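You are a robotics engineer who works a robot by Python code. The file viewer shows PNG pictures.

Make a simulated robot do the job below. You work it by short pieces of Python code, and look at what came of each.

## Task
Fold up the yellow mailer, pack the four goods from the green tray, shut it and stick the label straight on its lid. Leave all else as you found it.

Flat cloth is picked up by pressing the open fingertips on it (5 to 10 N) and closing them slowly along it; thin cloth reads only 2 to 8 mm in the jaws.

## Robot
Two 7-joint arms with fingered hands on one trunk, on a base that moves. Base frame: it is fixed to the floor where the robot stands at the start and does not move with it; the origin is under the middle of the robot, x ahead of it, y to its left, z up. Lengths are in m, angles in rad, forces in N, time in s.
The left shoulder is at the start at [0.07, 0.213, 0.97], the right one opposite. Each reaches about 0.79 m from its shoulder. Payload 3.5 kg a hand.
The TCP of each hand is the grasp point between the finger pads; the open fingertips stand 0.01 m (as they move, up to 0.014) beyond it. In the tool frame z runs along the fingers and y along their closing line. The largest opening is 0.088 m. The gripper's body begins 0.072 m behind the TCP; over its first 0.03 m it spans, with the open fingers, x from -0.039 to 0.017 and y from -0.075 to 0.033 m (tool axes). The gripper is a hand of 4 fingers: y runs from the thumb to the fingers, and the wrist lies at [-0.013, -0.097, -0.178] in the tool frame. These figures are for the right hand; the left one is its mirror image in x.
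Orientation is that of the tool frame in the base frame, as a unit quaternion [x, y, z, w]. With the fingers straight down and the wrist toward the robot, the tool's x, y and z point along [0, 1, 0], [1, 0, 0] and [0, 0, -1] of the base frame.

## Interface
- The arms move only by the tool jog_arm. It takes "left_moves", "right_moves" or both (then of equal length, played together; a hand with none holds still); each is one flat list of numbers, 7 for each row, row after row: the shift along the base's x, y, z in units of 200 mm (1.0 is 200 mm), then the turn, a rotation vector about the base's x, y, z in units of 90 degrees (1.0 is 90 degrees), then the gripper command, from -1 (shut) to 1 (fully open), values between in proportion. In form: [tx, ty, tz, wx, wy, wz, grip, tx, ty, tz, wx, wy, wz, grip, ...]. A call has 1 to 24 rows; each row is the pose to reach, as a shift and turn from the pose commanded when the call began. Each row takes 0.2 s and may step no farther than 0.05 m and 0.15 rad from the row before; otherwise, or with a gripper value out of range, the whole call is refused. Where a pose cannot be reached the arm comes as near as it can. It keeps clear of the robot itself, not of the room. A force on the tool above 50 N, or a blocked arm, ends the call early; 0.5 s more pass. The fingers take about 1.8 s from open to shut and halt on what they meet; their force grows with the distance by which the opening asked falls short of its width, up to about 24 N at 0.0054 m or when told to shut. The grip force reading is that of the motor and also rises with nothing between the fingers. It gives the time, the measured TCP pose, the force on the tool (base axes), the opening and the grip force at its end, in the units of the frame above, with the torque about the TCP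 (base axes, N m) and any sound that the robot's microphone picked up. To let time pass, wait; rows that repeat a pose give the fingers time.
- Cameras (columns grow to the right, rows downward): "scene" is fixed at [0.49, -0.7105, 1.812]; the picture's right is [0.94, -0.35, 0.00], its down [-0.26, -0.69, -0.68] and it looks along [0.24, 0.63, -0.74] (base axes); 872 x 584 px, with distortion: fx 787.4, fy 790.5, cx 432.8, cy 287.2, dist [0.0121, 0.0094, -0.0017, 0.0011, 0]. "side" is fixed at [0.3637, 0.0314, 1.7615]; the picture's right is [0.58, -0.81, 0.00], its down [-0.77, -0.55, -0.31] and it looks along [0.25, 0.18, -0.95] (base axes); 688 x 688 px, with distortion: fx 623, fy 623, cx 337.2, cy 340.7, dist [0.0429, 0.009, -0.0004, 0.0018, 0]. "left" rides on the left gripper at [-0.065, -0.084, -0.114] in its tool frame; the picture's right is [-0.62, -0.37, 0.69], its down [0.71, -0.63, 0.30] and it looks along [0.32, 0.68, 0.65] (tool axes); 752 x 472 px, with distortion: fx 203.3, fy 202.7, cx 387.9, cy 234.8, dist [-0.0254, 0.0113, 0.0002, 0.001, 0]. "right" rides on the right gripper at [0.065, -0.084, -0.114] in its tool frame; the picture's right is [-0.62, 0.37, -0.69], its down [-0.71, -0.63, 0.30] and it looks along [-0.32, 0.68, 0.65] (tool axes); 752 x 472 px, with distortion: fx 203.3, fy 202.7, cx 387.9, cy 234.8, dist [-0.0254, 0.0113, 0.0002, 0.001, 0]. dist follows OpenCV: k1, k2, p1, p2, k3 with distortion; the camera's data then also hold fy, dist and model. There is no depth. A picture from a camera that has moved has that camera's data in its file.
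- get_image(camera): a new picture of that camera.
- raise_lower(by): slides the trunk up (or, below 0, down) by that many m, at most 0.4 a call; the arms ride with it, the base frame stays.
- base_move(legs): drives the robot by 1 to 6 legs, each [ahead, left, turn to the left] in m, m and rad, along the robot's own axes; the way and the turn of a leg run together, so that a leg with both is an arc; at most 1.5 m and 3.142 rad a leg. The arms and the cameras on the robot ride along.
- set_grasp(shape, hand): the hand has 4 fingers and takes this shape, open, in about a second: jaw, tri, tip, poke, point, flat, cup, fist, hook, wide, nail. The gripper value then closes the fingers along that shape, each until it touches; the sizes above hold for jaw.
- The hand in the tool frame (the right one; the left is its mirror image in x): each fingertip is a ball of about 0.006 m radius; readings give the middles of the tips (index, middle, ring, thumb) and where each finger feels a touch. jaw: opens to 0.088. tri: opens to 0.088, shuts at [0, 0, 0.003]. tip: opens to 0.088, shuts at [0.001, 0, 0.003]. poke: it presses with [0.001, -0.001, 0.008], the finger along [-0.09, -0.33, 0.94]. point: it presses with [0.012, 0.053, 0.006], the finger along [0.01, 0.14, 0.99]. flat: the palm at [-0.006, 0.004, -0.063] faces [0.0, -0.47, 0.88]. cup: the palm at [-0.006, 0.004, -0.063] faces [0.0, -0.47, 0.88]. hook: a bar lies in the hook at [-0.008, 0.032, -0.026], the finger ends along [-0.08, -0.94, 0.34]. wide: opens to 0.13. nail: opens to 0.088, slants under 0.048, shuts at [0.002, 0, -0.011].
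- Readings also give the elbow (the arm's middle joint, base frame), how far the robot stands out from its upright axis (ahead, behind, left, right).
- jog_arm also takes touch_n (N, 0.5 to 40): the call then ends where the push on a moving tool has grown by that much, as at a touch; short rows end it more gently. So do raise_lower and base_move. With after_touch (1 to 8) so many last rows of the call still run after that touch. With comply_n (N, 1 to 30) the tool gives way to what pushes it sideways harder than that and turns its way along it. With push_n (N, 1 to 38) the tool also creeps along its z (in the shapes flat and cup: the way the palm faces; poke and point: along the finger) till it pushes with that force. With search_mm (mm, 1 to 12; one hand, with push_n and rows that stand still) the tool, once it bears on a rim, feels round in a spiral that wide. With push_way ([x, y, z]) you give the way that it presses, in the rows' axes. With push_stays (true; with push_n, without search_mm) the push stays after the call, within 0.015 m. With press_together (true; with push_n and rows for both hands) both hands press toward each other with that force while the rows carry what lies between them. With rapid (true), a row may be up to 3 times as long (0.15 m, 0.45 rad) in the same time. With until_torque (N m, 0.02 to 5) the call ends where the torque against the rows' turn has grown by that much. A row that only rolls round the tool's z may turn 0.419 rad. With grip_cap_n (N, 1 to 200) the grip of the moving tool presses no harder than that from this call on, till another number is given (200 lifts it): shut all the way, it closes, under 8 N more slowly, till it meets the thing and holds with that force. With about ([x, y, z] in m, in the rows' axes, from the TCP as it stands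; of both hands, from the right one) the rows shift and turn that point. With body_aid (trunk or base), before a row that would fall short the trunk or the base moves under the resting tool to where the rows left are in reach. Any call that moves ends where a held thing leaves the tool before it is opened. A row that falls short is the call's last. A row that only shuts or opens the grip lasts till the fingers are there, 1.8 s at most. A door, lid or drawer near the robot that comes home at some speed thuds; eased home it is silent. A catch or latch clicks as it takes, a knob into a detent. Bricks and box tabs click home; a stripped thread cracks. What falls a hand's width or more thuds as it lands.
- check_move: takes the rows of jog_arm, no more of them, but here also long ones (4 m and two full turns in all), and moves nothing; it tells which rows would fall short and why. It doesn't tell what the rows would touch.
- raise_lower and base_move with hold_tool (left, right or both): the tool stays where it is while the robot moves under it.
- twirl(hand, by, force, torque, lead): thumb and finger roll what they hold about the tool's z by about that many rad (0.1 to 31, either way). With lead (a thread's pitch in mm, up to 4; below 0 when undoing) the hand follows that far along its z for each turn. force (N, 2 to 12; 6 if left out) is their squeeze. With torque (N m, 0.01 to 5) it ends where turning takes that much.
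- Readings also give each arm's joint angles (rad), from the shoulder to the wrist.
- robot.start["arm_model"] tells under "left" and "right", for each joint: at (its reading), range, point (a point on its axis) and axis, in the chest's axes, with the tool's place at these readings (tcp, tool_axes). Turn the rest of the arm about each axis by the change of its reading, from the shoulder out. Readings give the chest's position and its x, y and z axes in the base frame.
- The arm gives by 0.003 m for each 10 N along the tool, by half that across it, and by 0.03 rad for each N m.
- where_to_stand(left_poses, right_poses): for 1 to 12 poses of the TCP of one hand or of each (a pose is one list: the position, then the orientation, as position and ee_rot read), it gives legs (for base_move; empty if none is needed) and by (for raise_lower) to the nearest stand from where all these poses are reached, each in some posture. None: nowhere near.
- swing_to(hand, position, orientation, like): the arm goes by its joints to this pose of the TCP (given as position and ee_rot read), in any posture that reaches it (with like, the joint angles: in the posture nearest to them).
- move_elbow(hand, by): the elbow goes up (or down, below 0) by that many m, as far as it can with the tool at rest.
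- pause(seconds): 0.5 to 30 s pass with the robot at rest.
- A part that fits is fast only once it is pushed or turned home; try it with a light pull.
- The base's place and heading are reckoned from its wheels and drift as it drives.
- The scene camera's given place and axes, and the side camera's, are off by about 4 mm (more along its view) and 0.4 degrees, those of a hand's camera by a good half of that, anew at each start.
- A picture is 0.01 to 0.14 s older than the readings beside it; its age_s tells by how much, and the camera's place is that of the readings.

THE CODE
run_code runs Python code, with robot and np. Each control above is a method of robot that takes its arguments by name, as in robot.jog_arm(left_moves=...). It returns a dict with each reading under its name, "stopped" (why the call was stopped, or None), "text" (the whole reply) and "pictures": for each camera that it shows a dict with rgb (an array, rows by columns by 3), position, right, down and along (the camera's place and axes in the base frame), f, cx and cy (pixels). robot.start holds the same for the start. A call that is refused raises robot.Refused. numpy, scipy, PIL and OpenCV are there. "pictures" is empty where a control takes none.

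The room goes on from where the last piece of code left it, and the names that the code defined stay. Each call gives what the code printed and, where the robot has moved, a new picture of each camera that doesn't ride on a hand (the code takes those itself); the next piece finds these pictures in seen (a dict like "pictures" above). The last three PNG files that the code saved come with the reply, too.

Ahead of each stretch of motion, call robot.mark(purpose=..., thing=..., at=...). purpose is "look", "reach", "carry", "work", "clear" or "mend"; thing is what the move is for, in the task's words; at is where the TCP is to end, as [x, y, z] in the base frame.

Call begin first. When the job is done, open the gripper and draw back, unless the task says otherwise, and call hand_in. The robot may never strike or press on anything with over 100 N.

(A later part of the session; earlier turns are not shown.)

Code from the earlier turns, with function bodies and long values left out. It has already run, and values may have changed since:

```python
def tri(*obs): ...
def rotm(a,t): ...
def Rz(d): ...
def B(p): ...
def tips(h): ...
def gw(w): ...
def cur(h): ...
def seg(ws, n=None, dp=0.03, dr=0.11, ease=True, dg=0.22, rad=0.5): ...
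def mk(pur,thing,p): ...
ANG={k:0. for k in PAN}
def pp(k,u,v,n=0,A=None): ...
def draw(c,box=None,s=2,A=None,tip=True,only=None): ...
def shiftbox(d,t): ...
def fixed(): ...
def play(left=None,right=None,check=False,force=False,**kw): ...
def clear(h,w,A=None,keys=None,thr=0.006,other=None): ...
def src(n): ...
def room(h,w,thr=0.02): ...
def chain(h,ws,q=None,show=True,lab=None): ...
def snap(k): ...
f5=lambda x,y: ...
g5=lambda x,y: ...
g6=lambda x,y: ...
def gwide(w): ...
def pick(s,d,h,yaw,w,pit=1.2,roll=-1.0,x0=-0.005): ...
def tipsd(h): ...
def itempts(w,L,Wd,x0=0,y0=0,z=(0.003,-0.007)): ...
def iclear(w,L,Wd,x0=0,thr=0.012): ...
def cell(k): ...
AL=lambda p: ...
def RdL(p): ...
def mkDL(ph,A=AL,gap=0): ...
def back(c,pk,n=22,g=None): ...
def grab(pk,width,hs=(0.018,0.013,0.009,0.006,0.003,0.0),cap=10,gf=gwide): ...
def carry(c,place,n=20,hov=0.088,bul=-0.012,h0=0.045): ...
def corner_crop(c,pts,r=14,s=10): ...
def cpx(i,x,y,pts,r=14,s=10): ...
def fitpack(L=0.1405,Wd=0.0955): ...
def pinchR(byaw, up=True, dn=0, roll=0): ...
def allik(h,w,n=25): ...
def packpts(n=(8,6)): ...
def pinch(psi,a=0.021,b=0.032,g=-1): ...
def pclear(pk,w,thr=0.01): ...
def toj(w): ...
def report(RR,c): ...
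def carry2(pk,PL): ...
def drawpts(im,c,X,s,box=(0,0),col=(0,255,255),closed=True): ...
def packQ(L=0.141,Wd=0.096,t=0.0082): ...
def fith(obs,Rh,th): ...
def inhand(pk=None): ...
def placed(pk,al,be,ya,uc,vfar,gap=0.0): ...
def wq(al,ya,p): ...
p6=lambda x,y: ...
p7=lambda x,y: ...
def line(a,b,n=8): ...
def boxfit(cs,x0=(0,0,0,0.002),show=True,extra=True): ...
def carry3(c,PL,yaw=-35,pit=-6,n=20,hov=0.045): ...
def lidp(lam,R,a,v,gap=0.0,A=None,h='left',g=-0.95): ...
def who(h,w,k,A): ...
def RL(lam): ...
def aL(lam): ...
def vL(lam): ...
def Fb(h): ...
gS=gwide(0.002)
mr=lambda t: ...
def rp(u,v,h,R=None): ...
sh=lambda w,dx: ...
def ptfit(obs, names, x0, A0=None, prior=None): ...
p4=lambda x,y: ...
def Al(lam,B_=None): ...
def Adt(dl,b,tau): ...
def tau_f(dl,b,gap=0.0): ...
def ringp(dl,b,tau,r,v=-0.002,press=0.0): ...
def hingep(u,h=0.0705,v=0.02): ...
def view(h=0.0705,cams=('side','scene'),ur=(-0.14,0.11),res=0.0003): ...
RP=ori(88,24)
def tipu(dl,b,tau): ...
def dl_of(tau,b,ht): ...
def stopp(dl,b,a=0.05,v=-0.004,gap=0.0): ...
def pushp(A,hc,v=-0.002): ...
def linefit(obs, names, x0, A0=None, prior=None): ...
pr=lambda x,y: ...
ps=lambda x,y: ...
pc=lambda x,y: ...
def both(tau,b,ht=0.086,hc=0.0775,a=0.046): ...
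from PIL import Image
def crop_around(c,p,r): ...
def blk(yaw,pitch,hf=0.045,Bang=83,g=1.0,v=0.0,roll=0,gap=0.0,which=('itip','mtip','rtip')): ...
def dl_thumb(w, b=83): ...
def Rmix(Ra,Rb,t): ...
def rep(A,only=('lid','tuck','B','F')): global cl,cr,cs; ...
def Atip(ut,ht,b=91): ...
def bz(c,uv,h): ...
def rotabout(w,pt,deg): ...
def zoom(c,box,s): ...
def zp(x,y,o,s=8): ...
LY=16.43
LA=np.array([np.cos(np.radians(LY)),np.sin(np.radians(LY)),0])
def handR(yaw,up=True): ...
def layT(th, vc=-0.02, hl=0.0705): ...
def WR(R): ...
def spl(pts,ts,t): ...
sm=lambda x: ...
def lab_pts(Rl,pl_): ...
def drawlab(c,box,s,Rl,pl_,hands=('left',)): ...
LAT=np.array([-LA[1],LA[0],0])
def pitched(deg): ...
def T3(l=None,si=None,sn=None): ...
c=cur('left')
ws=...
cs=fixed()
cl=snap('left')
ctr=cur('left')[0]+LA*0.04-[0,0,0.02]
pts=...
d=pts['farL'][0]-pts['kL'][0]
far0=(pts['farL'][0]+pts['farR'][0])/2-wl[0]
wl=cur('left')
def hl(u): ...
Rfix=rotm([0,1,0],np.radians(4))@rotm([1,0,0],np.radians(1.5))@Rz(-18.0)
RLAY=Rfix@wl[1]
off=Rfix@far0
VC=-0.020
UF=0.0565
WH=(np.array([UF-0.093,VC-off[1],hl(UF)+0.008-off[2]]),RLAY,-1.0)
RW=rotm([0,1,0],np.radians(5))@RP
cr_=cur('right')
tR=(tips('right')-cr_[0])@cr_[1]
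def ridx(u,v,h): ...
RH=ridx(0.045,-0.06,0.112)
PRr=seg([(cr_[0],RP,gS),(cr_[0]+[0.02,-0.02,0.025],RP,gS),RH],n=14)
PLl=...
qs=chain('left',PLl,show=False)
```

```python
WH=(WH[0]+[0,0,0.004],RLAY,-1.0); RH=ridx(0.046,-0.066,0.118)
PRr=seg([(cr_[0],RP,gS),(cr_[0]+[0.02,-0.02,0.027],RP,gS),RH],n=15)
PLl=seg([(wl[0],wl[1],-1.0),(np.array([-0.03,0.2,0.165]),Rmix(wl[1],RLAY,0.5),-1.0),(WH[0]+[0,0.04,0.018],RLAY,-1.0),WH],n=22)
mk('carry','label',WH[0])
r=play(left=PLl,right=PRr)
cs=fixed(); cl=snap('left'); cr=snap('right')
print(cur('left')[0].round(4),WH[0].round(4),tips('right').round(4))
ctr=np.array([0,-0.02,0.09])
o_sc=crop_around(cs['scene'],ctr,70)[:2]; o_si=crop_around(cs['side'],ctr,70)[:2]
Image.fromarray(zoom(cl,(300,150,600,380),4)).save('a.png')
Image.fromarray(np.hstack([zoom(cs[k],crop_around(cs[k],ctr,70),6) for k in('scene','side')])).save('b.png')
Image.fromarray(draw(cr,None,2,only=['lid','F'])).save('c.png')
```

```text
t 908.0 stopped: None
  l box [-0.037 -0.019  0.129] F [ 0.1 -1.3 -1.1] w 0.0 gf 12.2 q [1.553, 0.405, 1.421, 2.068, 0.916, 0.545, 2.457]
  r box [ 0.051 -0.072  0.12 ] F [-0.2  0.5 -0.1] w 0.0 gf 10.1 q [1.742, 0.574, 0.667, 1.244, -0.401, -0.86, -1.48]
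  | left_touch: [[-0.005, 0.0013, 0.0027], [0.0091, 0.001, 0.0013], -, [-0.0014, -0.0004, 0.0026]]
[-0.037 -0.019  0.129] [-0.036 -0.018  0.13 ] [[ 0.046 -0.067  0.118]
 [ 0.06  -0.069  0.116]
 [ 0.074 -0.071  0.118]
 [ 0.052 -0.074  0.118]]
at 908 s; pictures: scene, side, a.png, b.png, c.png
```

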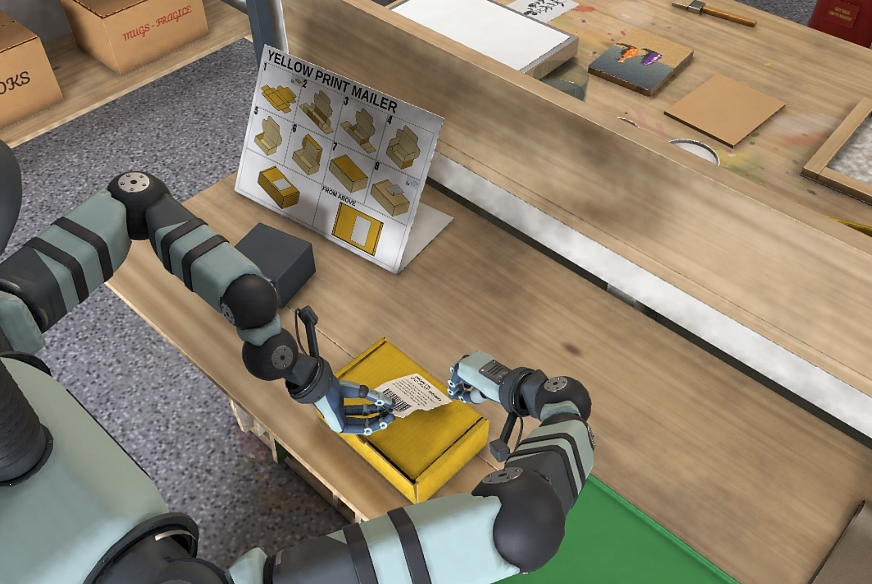

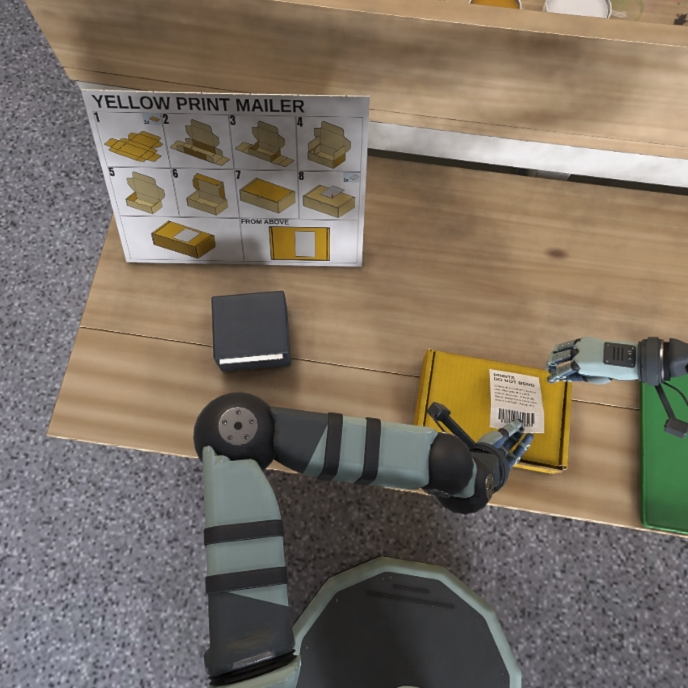

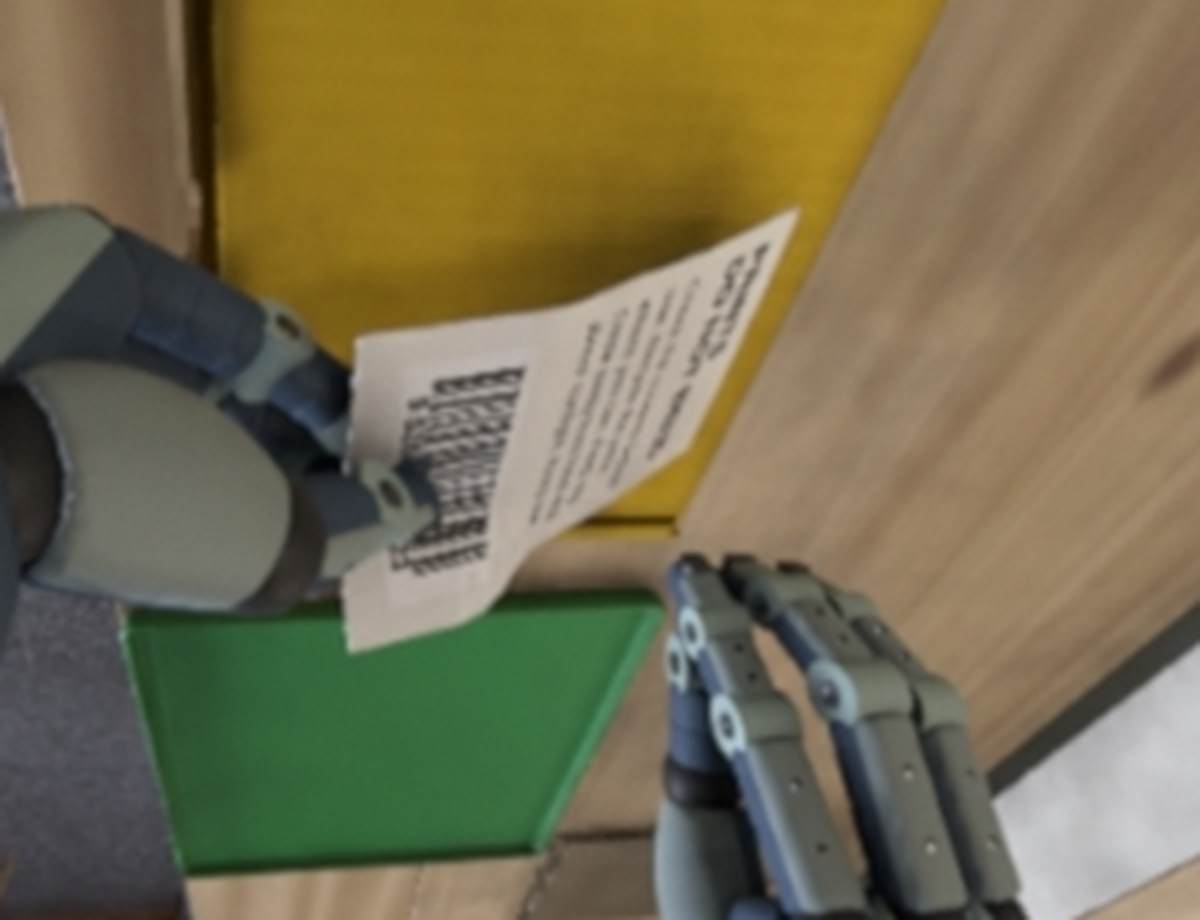

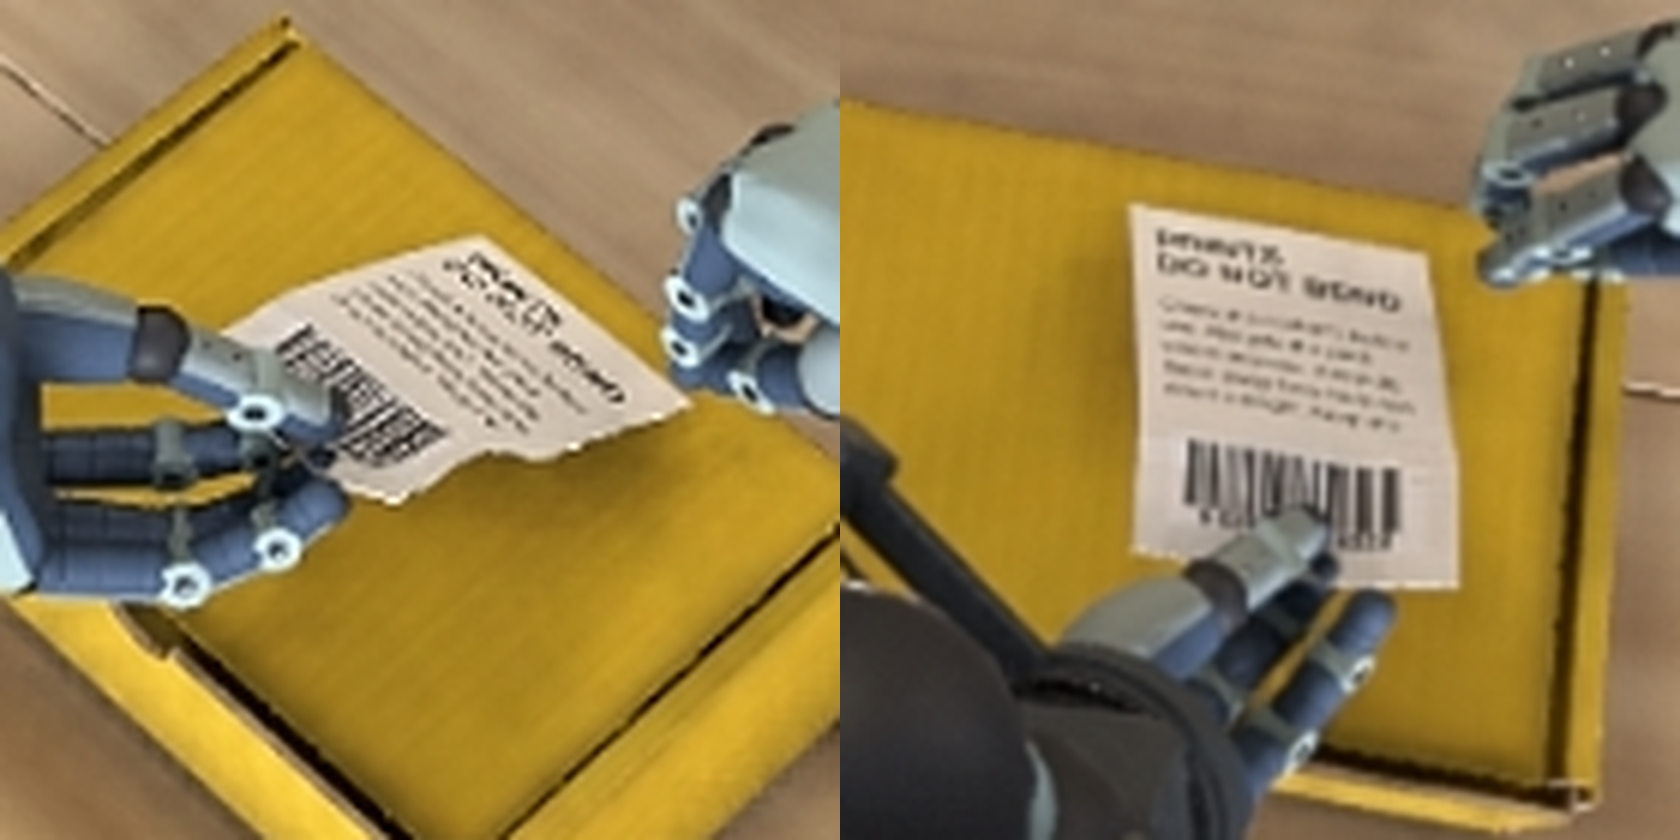

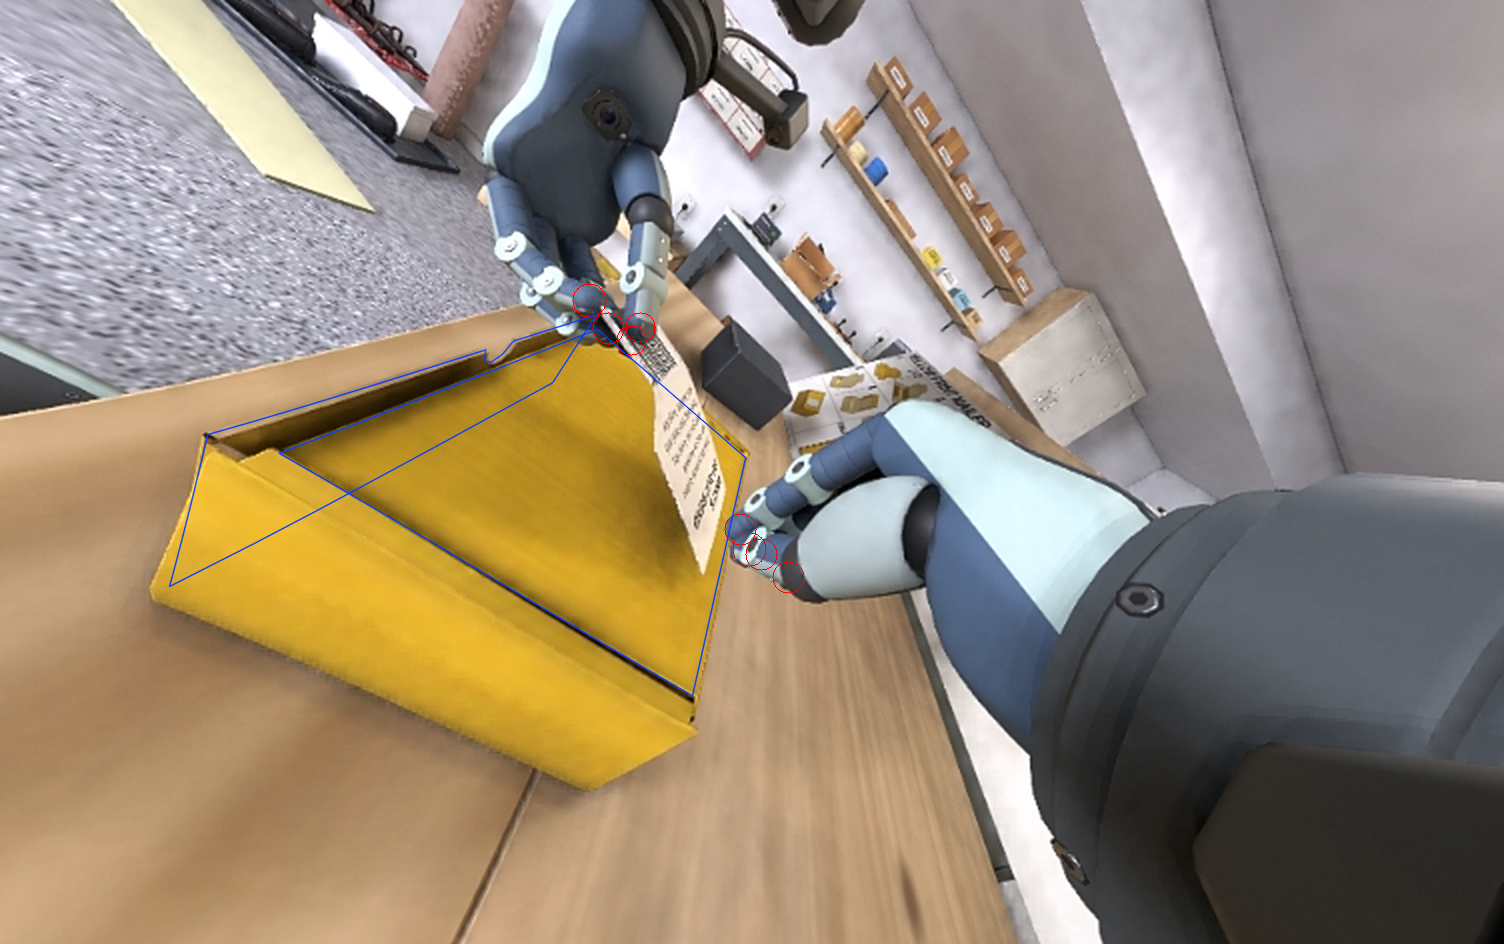

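```python
def T4(l=None,si=None,sn=None,rr=None):
    ob=[]
    if l: ob.append((cl,zp(*l,(300,150),4)))
    if si: ob.append((cs['side'],zp(si[0]-840,si[1],o_si,6)))
    if sn: ob.append((cs['scene'],zp(*sn,o_sc,6)))
    if rr: ob.append((cr,zp(*rr,(0,0),2)))
    X,e=tri(*ob); return B(X),e
for lab,kw in(('all',{}),):
    P_={'farL':T4((799,205),(1130,204),(482,233)),'farR':T4((687,450),(1426,254),(694,405),(703,574)),'k2R':T4((527,552),(1452,420),(550,462),(654,445)),'nearR':T4((349,654),(1459,588),(395,503)),'nearL':T4((355,338),(1133,552)),'kL':T4((575,303),(1141,400),(310,285))}
    for k,(p,e) in P_.items(): print(k,p.round(4),e)
a=T4(None,(1130,204),(482,233))[0]; b=T4(None,(1426,254),(694,405))[0]; print('fixed only',a.round(4),b.round(4))
for nm,d in(('all',P_['farL'][0]-P_['farR'][0]),('fixed',a-b)): print(nm,'far edge',np.linalg.norm(d),np.degrees(np.arctan2(-d[0],d[1])),np.degrees(np.arcsin(d[2]/np.linalg.norm(d))))
for k1,k2 in(('farL','nearL'),('farL','kL'),('farR','k2R')):
    d=P_[k1][0]-P_[k2][0]; print(k1,k2,np.degrees(np.arctan2(d[1],d[0])).round(2))
# rear edge of lid in the left hand camera and side camera
print([bz(cl,zp(*p,(300,150),4),0.0695).tolist() for p in((941,0),(815,255),(680,520))])
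print([bz(cs['side'],zp(p[0]-840,p[1],o_si,6),0.0695).tolist() for p in((845,98),(1150,155),(1470,211))])
print([bz(cs['side'],zp(p[0]-840,p[1],o_si,6),0.068).tolist() for p in((1591,290),(1553,750))])
```

```text
farL [0.056 0.018 0.08 ] [0.0004, 0.0005, 0.0002]
farR [ 0.056 -0.059  0.082] [0.0006, 0.0003, 0.0008, 0.0004]
k2R [ 0.002 -0.059  0.116] [0.0005, 0.0013, 0.0018, 0.0016]
nearR [-0.044 -0.056  0.142] [0.0012, 0.0006, 0.0006]
nearL [-0.047  0.017  0.129] [0.0005, 0.0005]
kL [-0.006  0.017  0.118] [0.0004, 0.0009, 0.0013]
fixed only [0.055 0.018 0.081] [ 0.056 -0.059  0.081]
all far edge 0.07637467736053725 0.06555882732468038 -1.244004779195208
fixed far edge 0.0762388993406559 0.1579712757849527 -0.40817180294197164
farL nearL 0.27
farL kL 1.04
farR k2R 0.75
[[0.0738, 0.0599, 0.0695], [0.0749, -0.0016, 0.0695], [0.0757, -0.1055, 0.0695]]
[[0.0737, 0.0931, 0.0695], [0.073, 0.0117, 0.0695], [0.0733, -0.0724, 0.0695]]
[[0.0582, -0.1054, 0.068], [-0.0635, -0.1042, 0.068]]
at 908 s; pictures: none, as the robot has not moved
```

```python
wl=cur('left')
WLa=(np.array([wl[0][0],-0.0183,0.117]),RLAY,-1.0); WLb=(np.array([wl[0][0]-0.0025,-0.0183,0.1035]),RLAY,-1.0)
RH2=ridx(0.041,-0.019,0.094)
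PLl=seg([(wl[0],RLAY,-1.0),WLa,WLb],n=10)
PRr=seg([(cur('right')[0],RW,gS),ridx(0.044,-0.035,0.114),RH2],n=10)
print([clear('right',toj(w),keys=['lid'],thr=0.01,other=l) for w,l in zip(PRr,PLl)],clear('left',WLb,keys=['lid','F'],thr=0.01))
mk('carry','label',WLb[0])
r=play(left=PLl,right=PRr)
def labrep():
    global cs,cl,cr,o_sc,o_si
    cs=fixed(); cl=snap('left'); cr=snap('right')
    print(cur('left')[0].round(4),cur('right')[0].round(4),tips('right').round(4).tolist())
    ctr=np.array([0,-0.02,0.08])
    o_sc=crop_around(cs['scene'],ctr,70)[:2]; o_si=crop_around(cs['side'],ctr,70)[:2]
    Image.fromarray(zoom(cl,(300,150,600,380),4)).save('a.png')
    Image.fromarray(np.hstack([zoom(cs[k],crop_around(cs[k],ctr,70),6) for k in('scene','side')])).save('b.png')
    Image.fromarray(zoom(cr,(180,80,480,380),4)).save('c.png')
labrep()
```

```text
[[], [], [], [], [], [], [], [], [], []] ['lid:mpip 6', 'F:mpip 3']
t 910.4 stopped: None
  l box [-0.039 -0.018  0.102] F [-0.6 -0.1  0. ] w 0.0 gf 12.3 q [1.499, 0.405, 1.377, 2.04, 0.852, 0.583, 2.391]
  r box [ 0.046 -0.024  0.095] F [-0.1  0.5 -0.5] w 0.0 gf 9.5 q [1.682, 0.473, 0.686, 1.241, -0.398, -0.749, -1.468]
  | left_touch: [[-0.0057, 0.0016, 0.0028], [0.0089, 0.0008, 0.0027], -, [-0.0004, 0.0, 0.0023]]
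[-0.039 -0.018  0.102] [ 0.046 -0.024  0.095] [[0.0405, -0.019, 0.0936], [0.0544, -0.0204, 0.0919], [0.0685, -0.0232, 0.0933], [0.0464, -0.0257, 0.0934]]
at 910 s; pictures: scene, side, a.png, b.png, c.png
```

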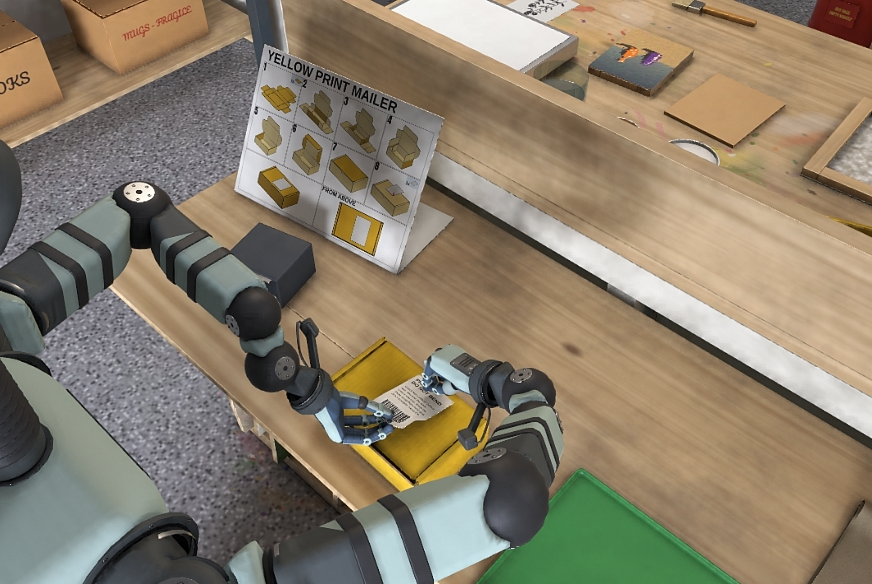

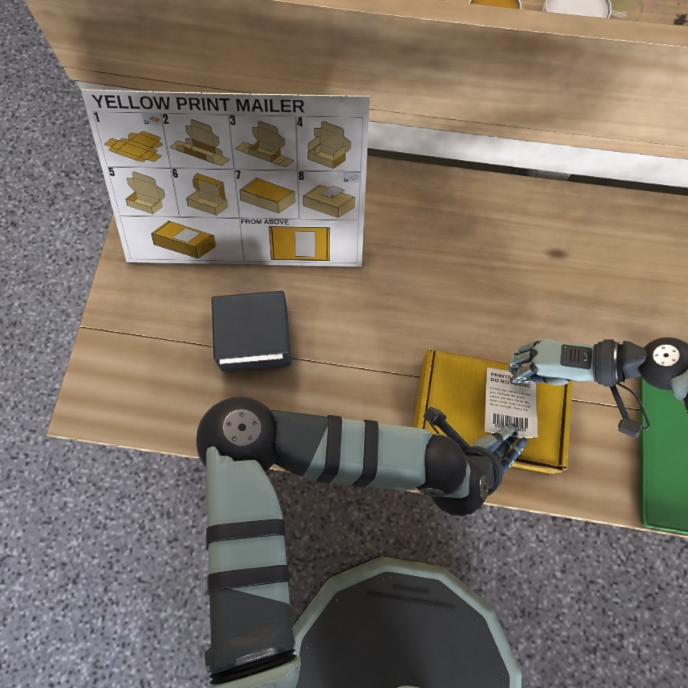

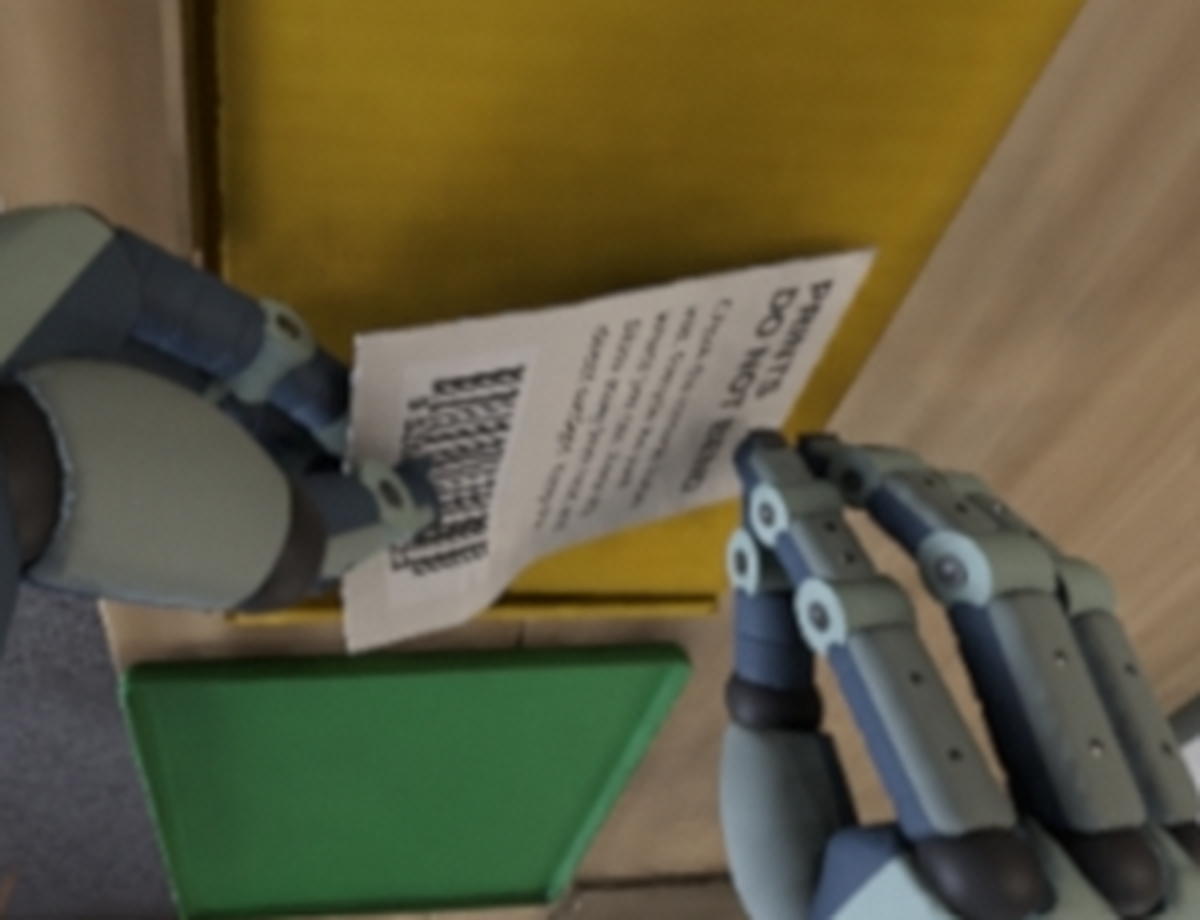

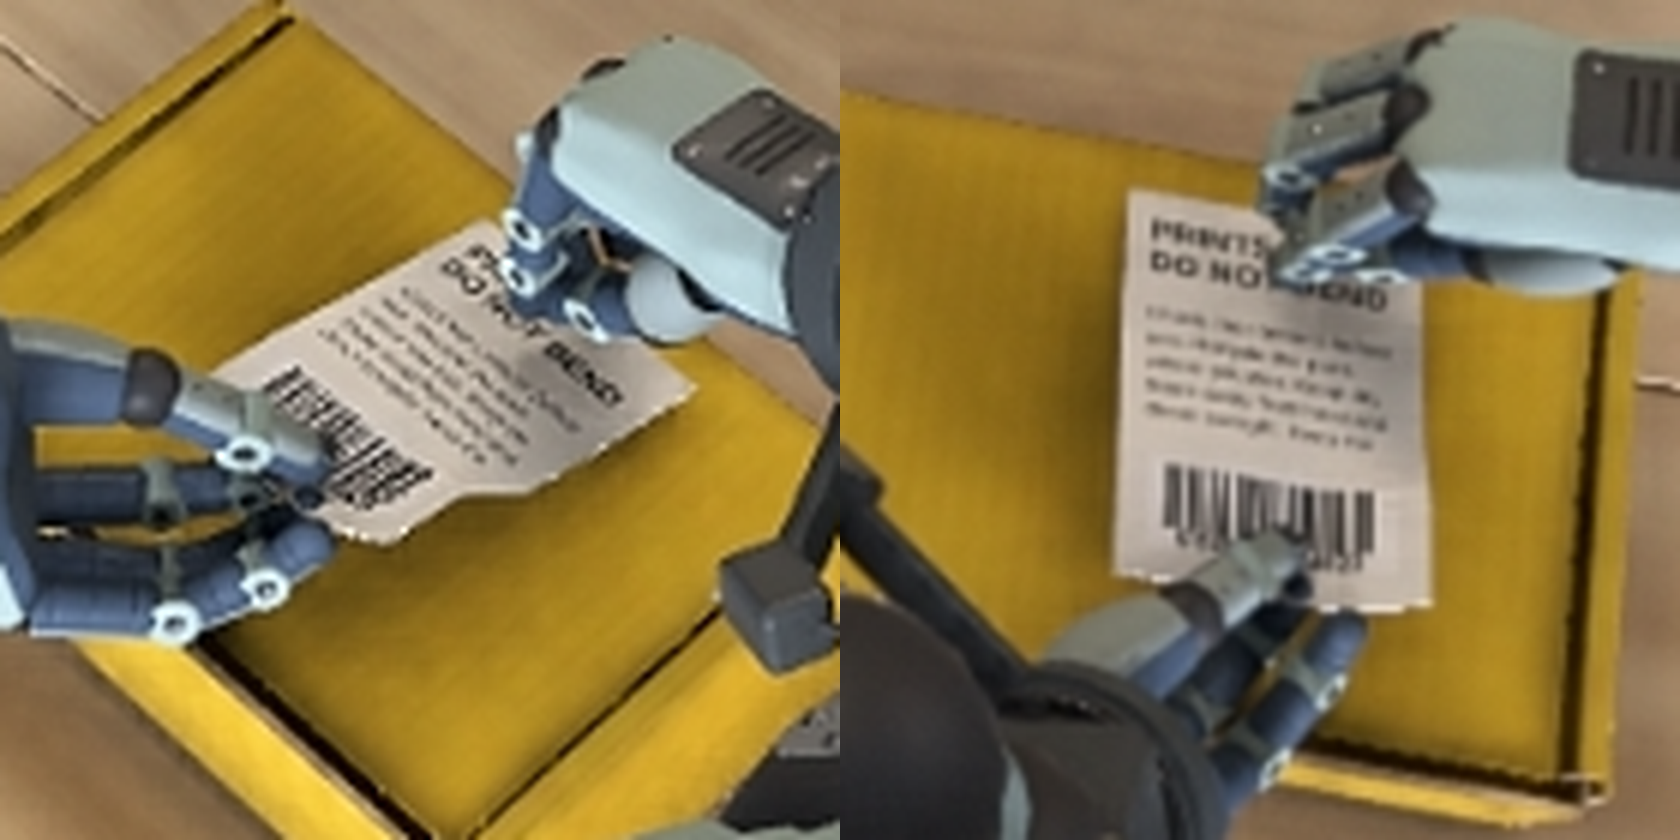

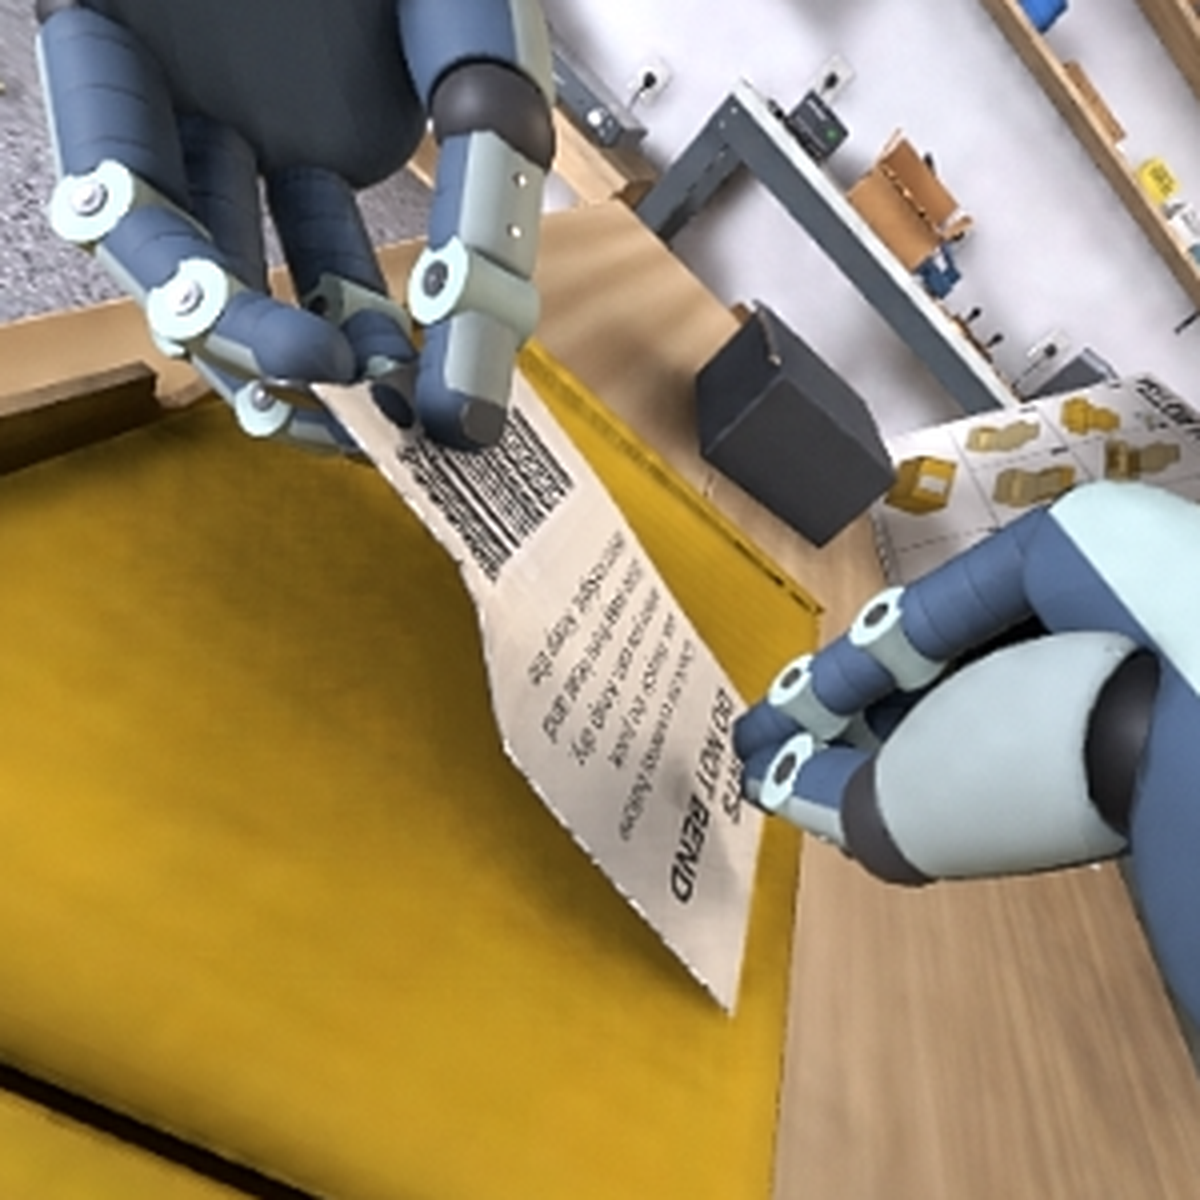

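```python
a=T4((878,247),(1129,187),(477,217)); X,e=tri((cs['scene'],zp(697,385,o_sc,6)),(cr,zp(732,1019,(180,80),4))); b=B(X)
print(a,b,e,np.degrees(np.arctan2(-(a[0]-b)[0],(a[0]-b)[1])))
RD=ridx(0.040,-0.019,0.069)
mk('work','label',RD[0])
r=play(right=seg([(cur('right')[0],RW,gS),RD],n=8,ease=False),touch_n=5)
labrep()
```

```text
(array([0.06 , 0.02 , 0.071]), [0.0008, 0.0012, 0.0009]) [ 0.062 -0.056  0.069] [0.0002, 0.0002] 1.9430881907085105
t 912.4 stopped: stopped in row 7 (right hand): the force on the tool changed by as much as was asked; the commanded pose now lies on the row's line, as far along as the tool got
  l box [-0.039 -0.018  0.103] F [-0.1  0.6  0.3] w 0.0 gf 11.8 q [1.499, 0.405, 1.377, 2.039, 0.853, 0.581, 2.391]
  r box [ 0.046 -0.024  0.08 ] F [0.2 0.9 0.5] w 0.0 gf 10.3 q [1.644, 0.463, 0.681, 1.213, -0.415, -0.74, -1.485]
  | left_touch: [[-0.0046, 0.0014, 0.0033], [0.0087, 0.001, 0.0019], -, [-0.001, 0.0, 0.002]]
[-0.039 -0.018  0.102] [ 0.046 -0.024  0.08 ] [[0.0413, -0.018, 0.0782], [0.055, -0.0206, 0.0766], [0.069, -0.0234, 0.0781], [0.047, -0.0244, 0.0783]]
at 912 s; pictures: scene, side, a.png, b.png, c.png
```

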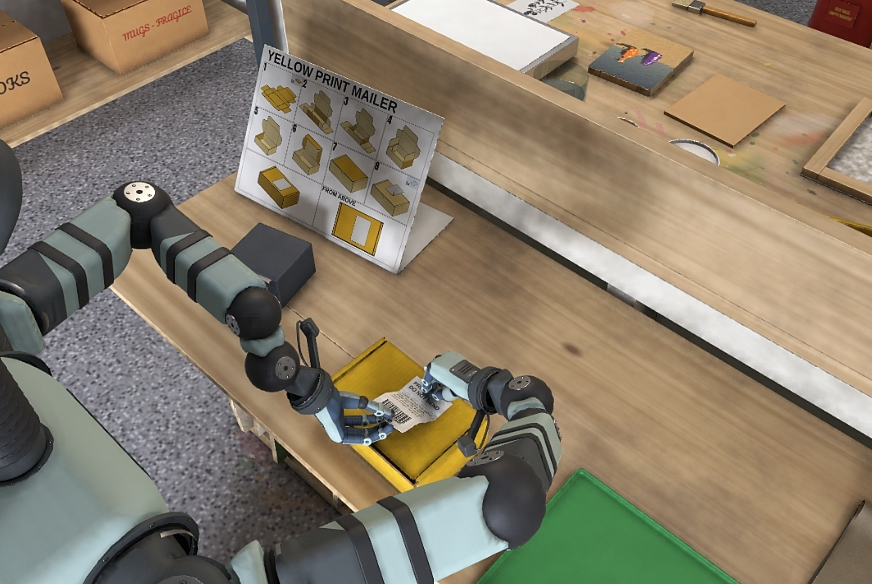

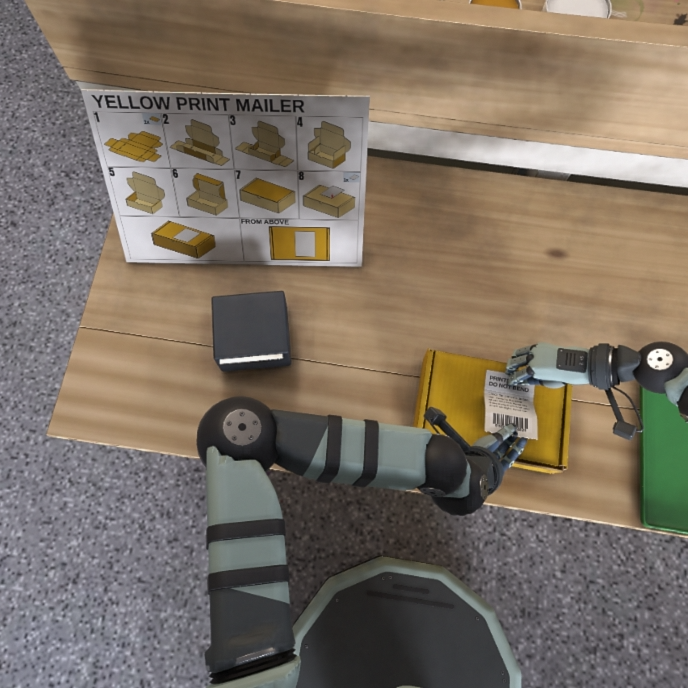

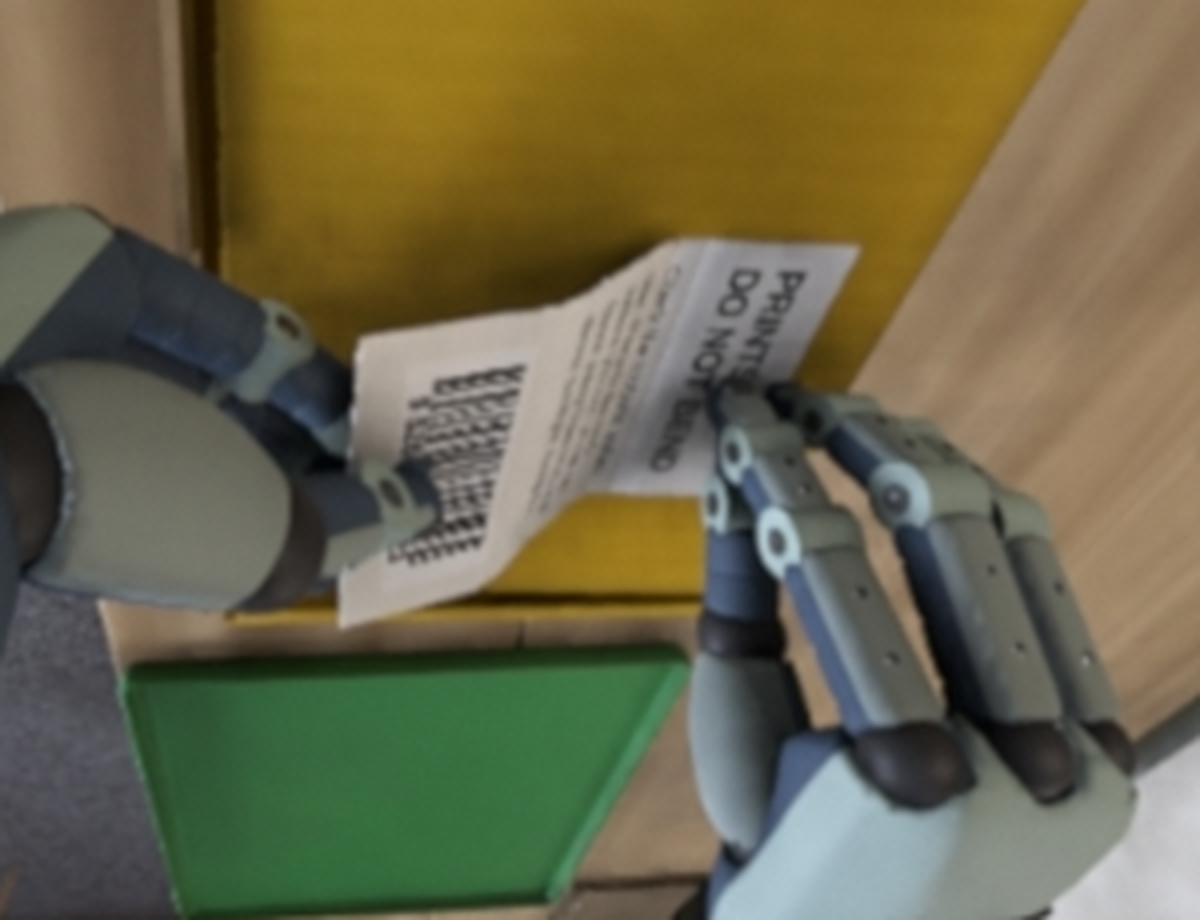

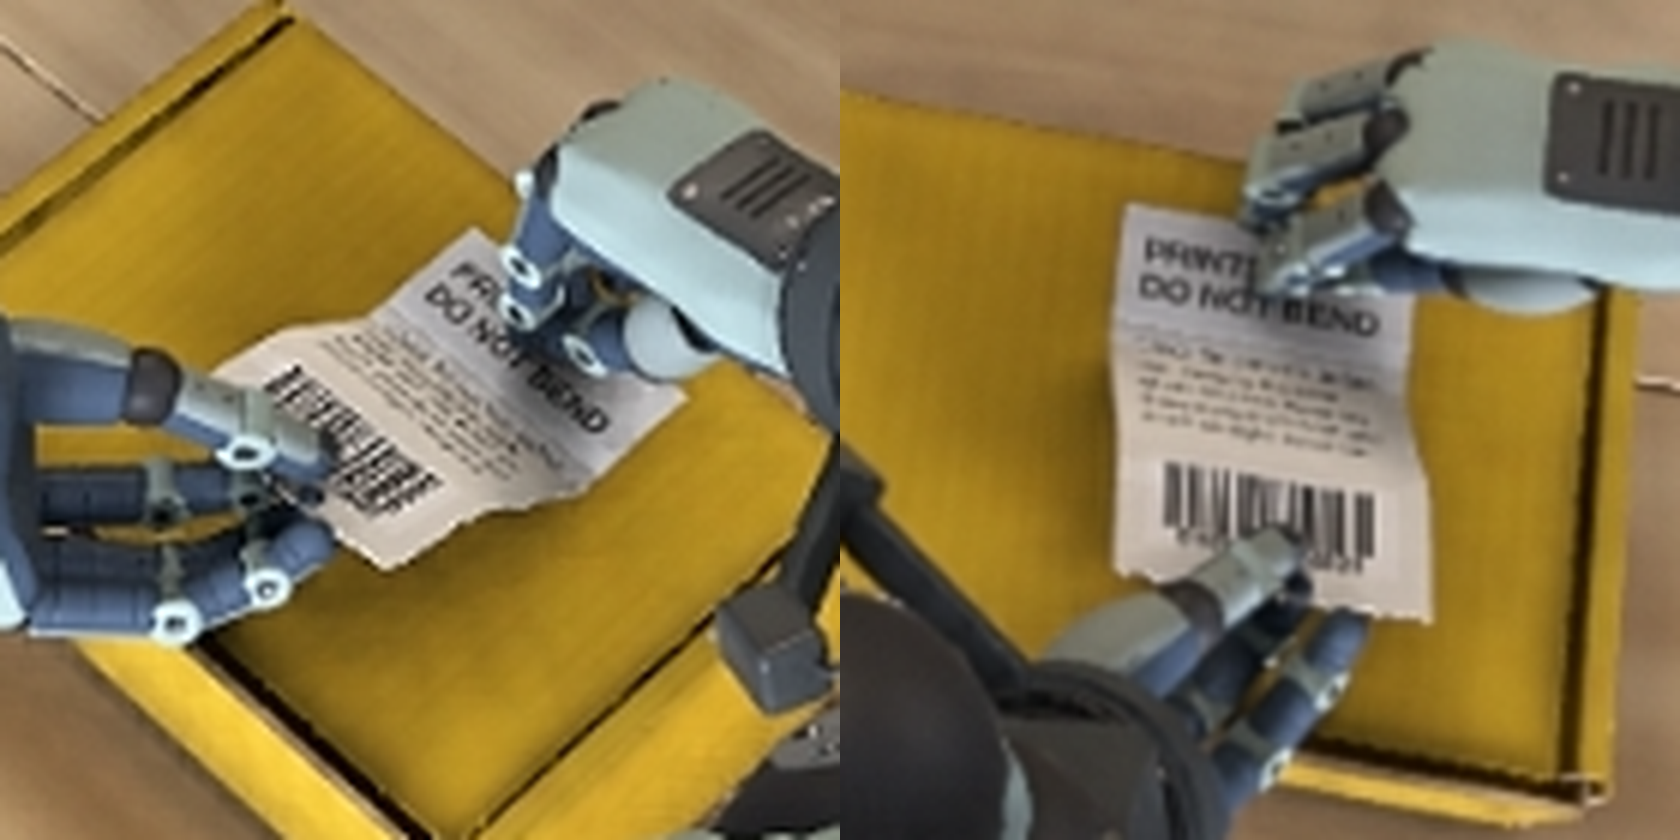

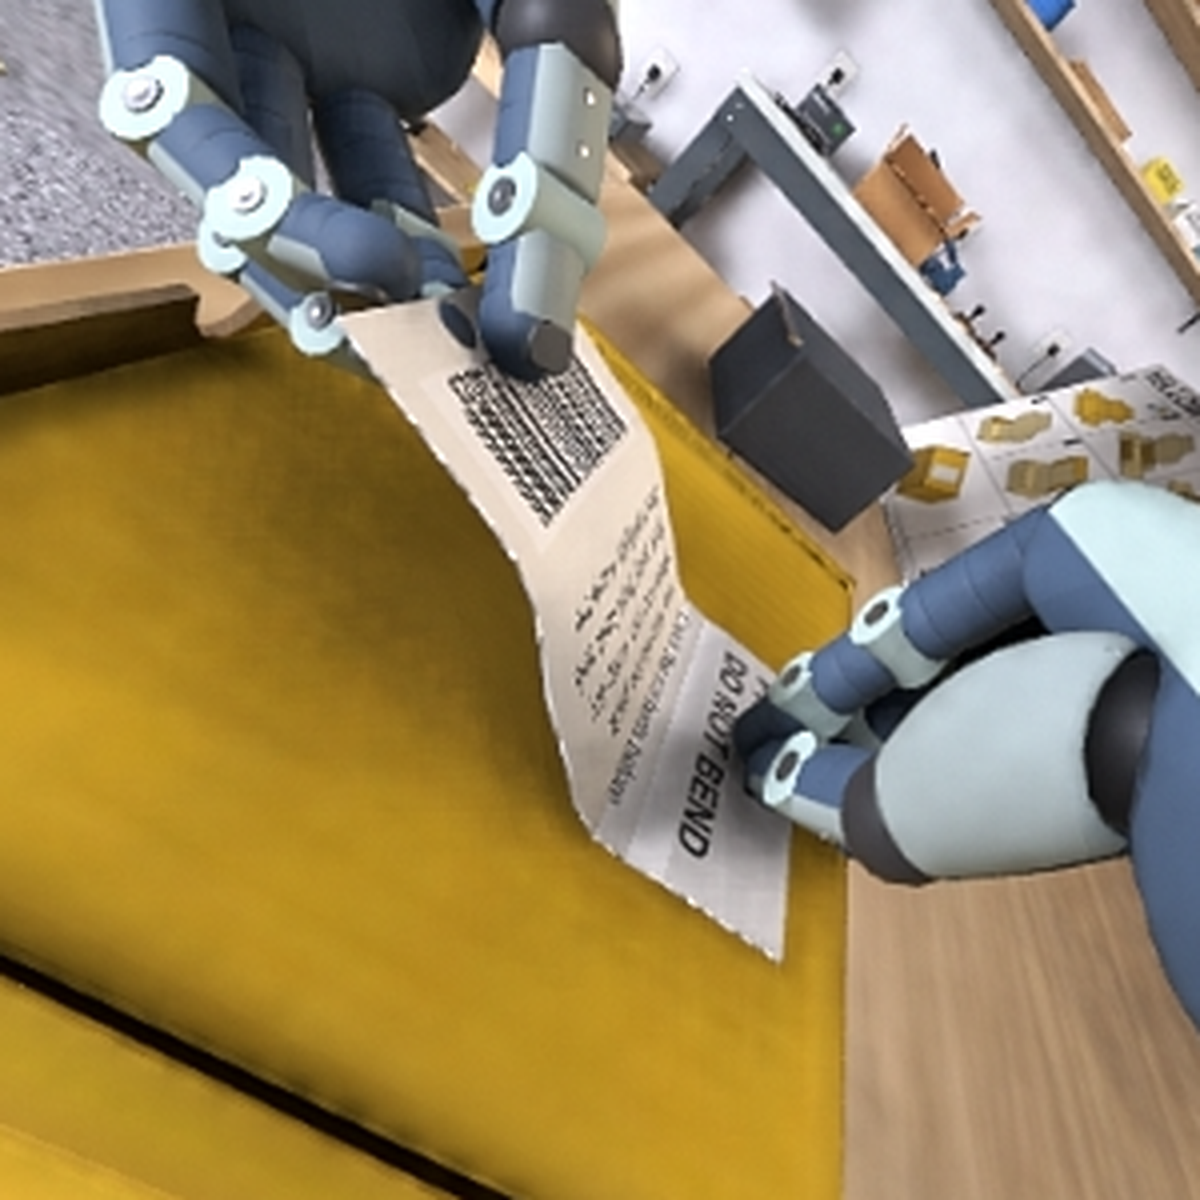

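```python
wl=cur('left'); p0=np.array([wl[0][0],wl[0][1],0.1035])
g1=gw(0.012)
PLl=[(p0+[0,0,0.001],RLAY,gw(0.006)),(p0+[0,0,0.002],RLAY,g1),(p0+[-0.002,0,0.002],RLAY,g1)]
WEND=(np.array([-0.125,0.19,0.175]),Rz(15)@RLAY,1.0)
PLl+=seg([PLl[-1],(p0+[-0.035,0.006,0.004],RLAY,g1),(p0+[-0.06,0.04,0.025],RLAY,gw(0.03)),WEND],n=19,rad=0.4)
rt=toj(cur('right'))
print([ (i,x) for i,w in enumerate(PLl) for x in clear('left',w,keys=['lid','F','oL','tL'],thr=0.005,other=rt)+room('left',w,0.03)])
print(np.round([np.linalg.norm(b[0]-a[0]) for a,b in zip(PLl,PLl[1:])],3))
mk('clear','label',WEND[0])
r=play(left=PLl)
labrep()
```

```text
[(0, 'F:mpip 3'), (1, 'F:mpip 3'), (2, 'F:mpip 2'), (3, 'F:mpip 4')]
[0.001 0.002 0.008 0.01  0.011 0.011 0.012 0.013 0.014 0.016 0.018 0.018 0.018 0.017 0.017 0.016 0.014 0.013 0.011 0.01  0.008]
Traceback (most recent call last):
  File "code369", line 10, in <module>
    r=play(left=PLl)
  File "code45", line 12, in play
    if s and not force: raise RuntimeError(s)
                        ^^^^^^^^^^^^^^^^^^^^^
RuntimeError: left hand would fall short: row 14, 15, 16, 17, 18, 19, 20, 21, 22 (row 14: joint 4 at its end (1 is at the shoulder); short by 0.007 m and 0.017 rad; the last pose is in reach with the trunk moved by 0.1 m; with body_aid the robot looks for a place from which the rows are in reach)
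at 912 s; pictures: scene, side
```

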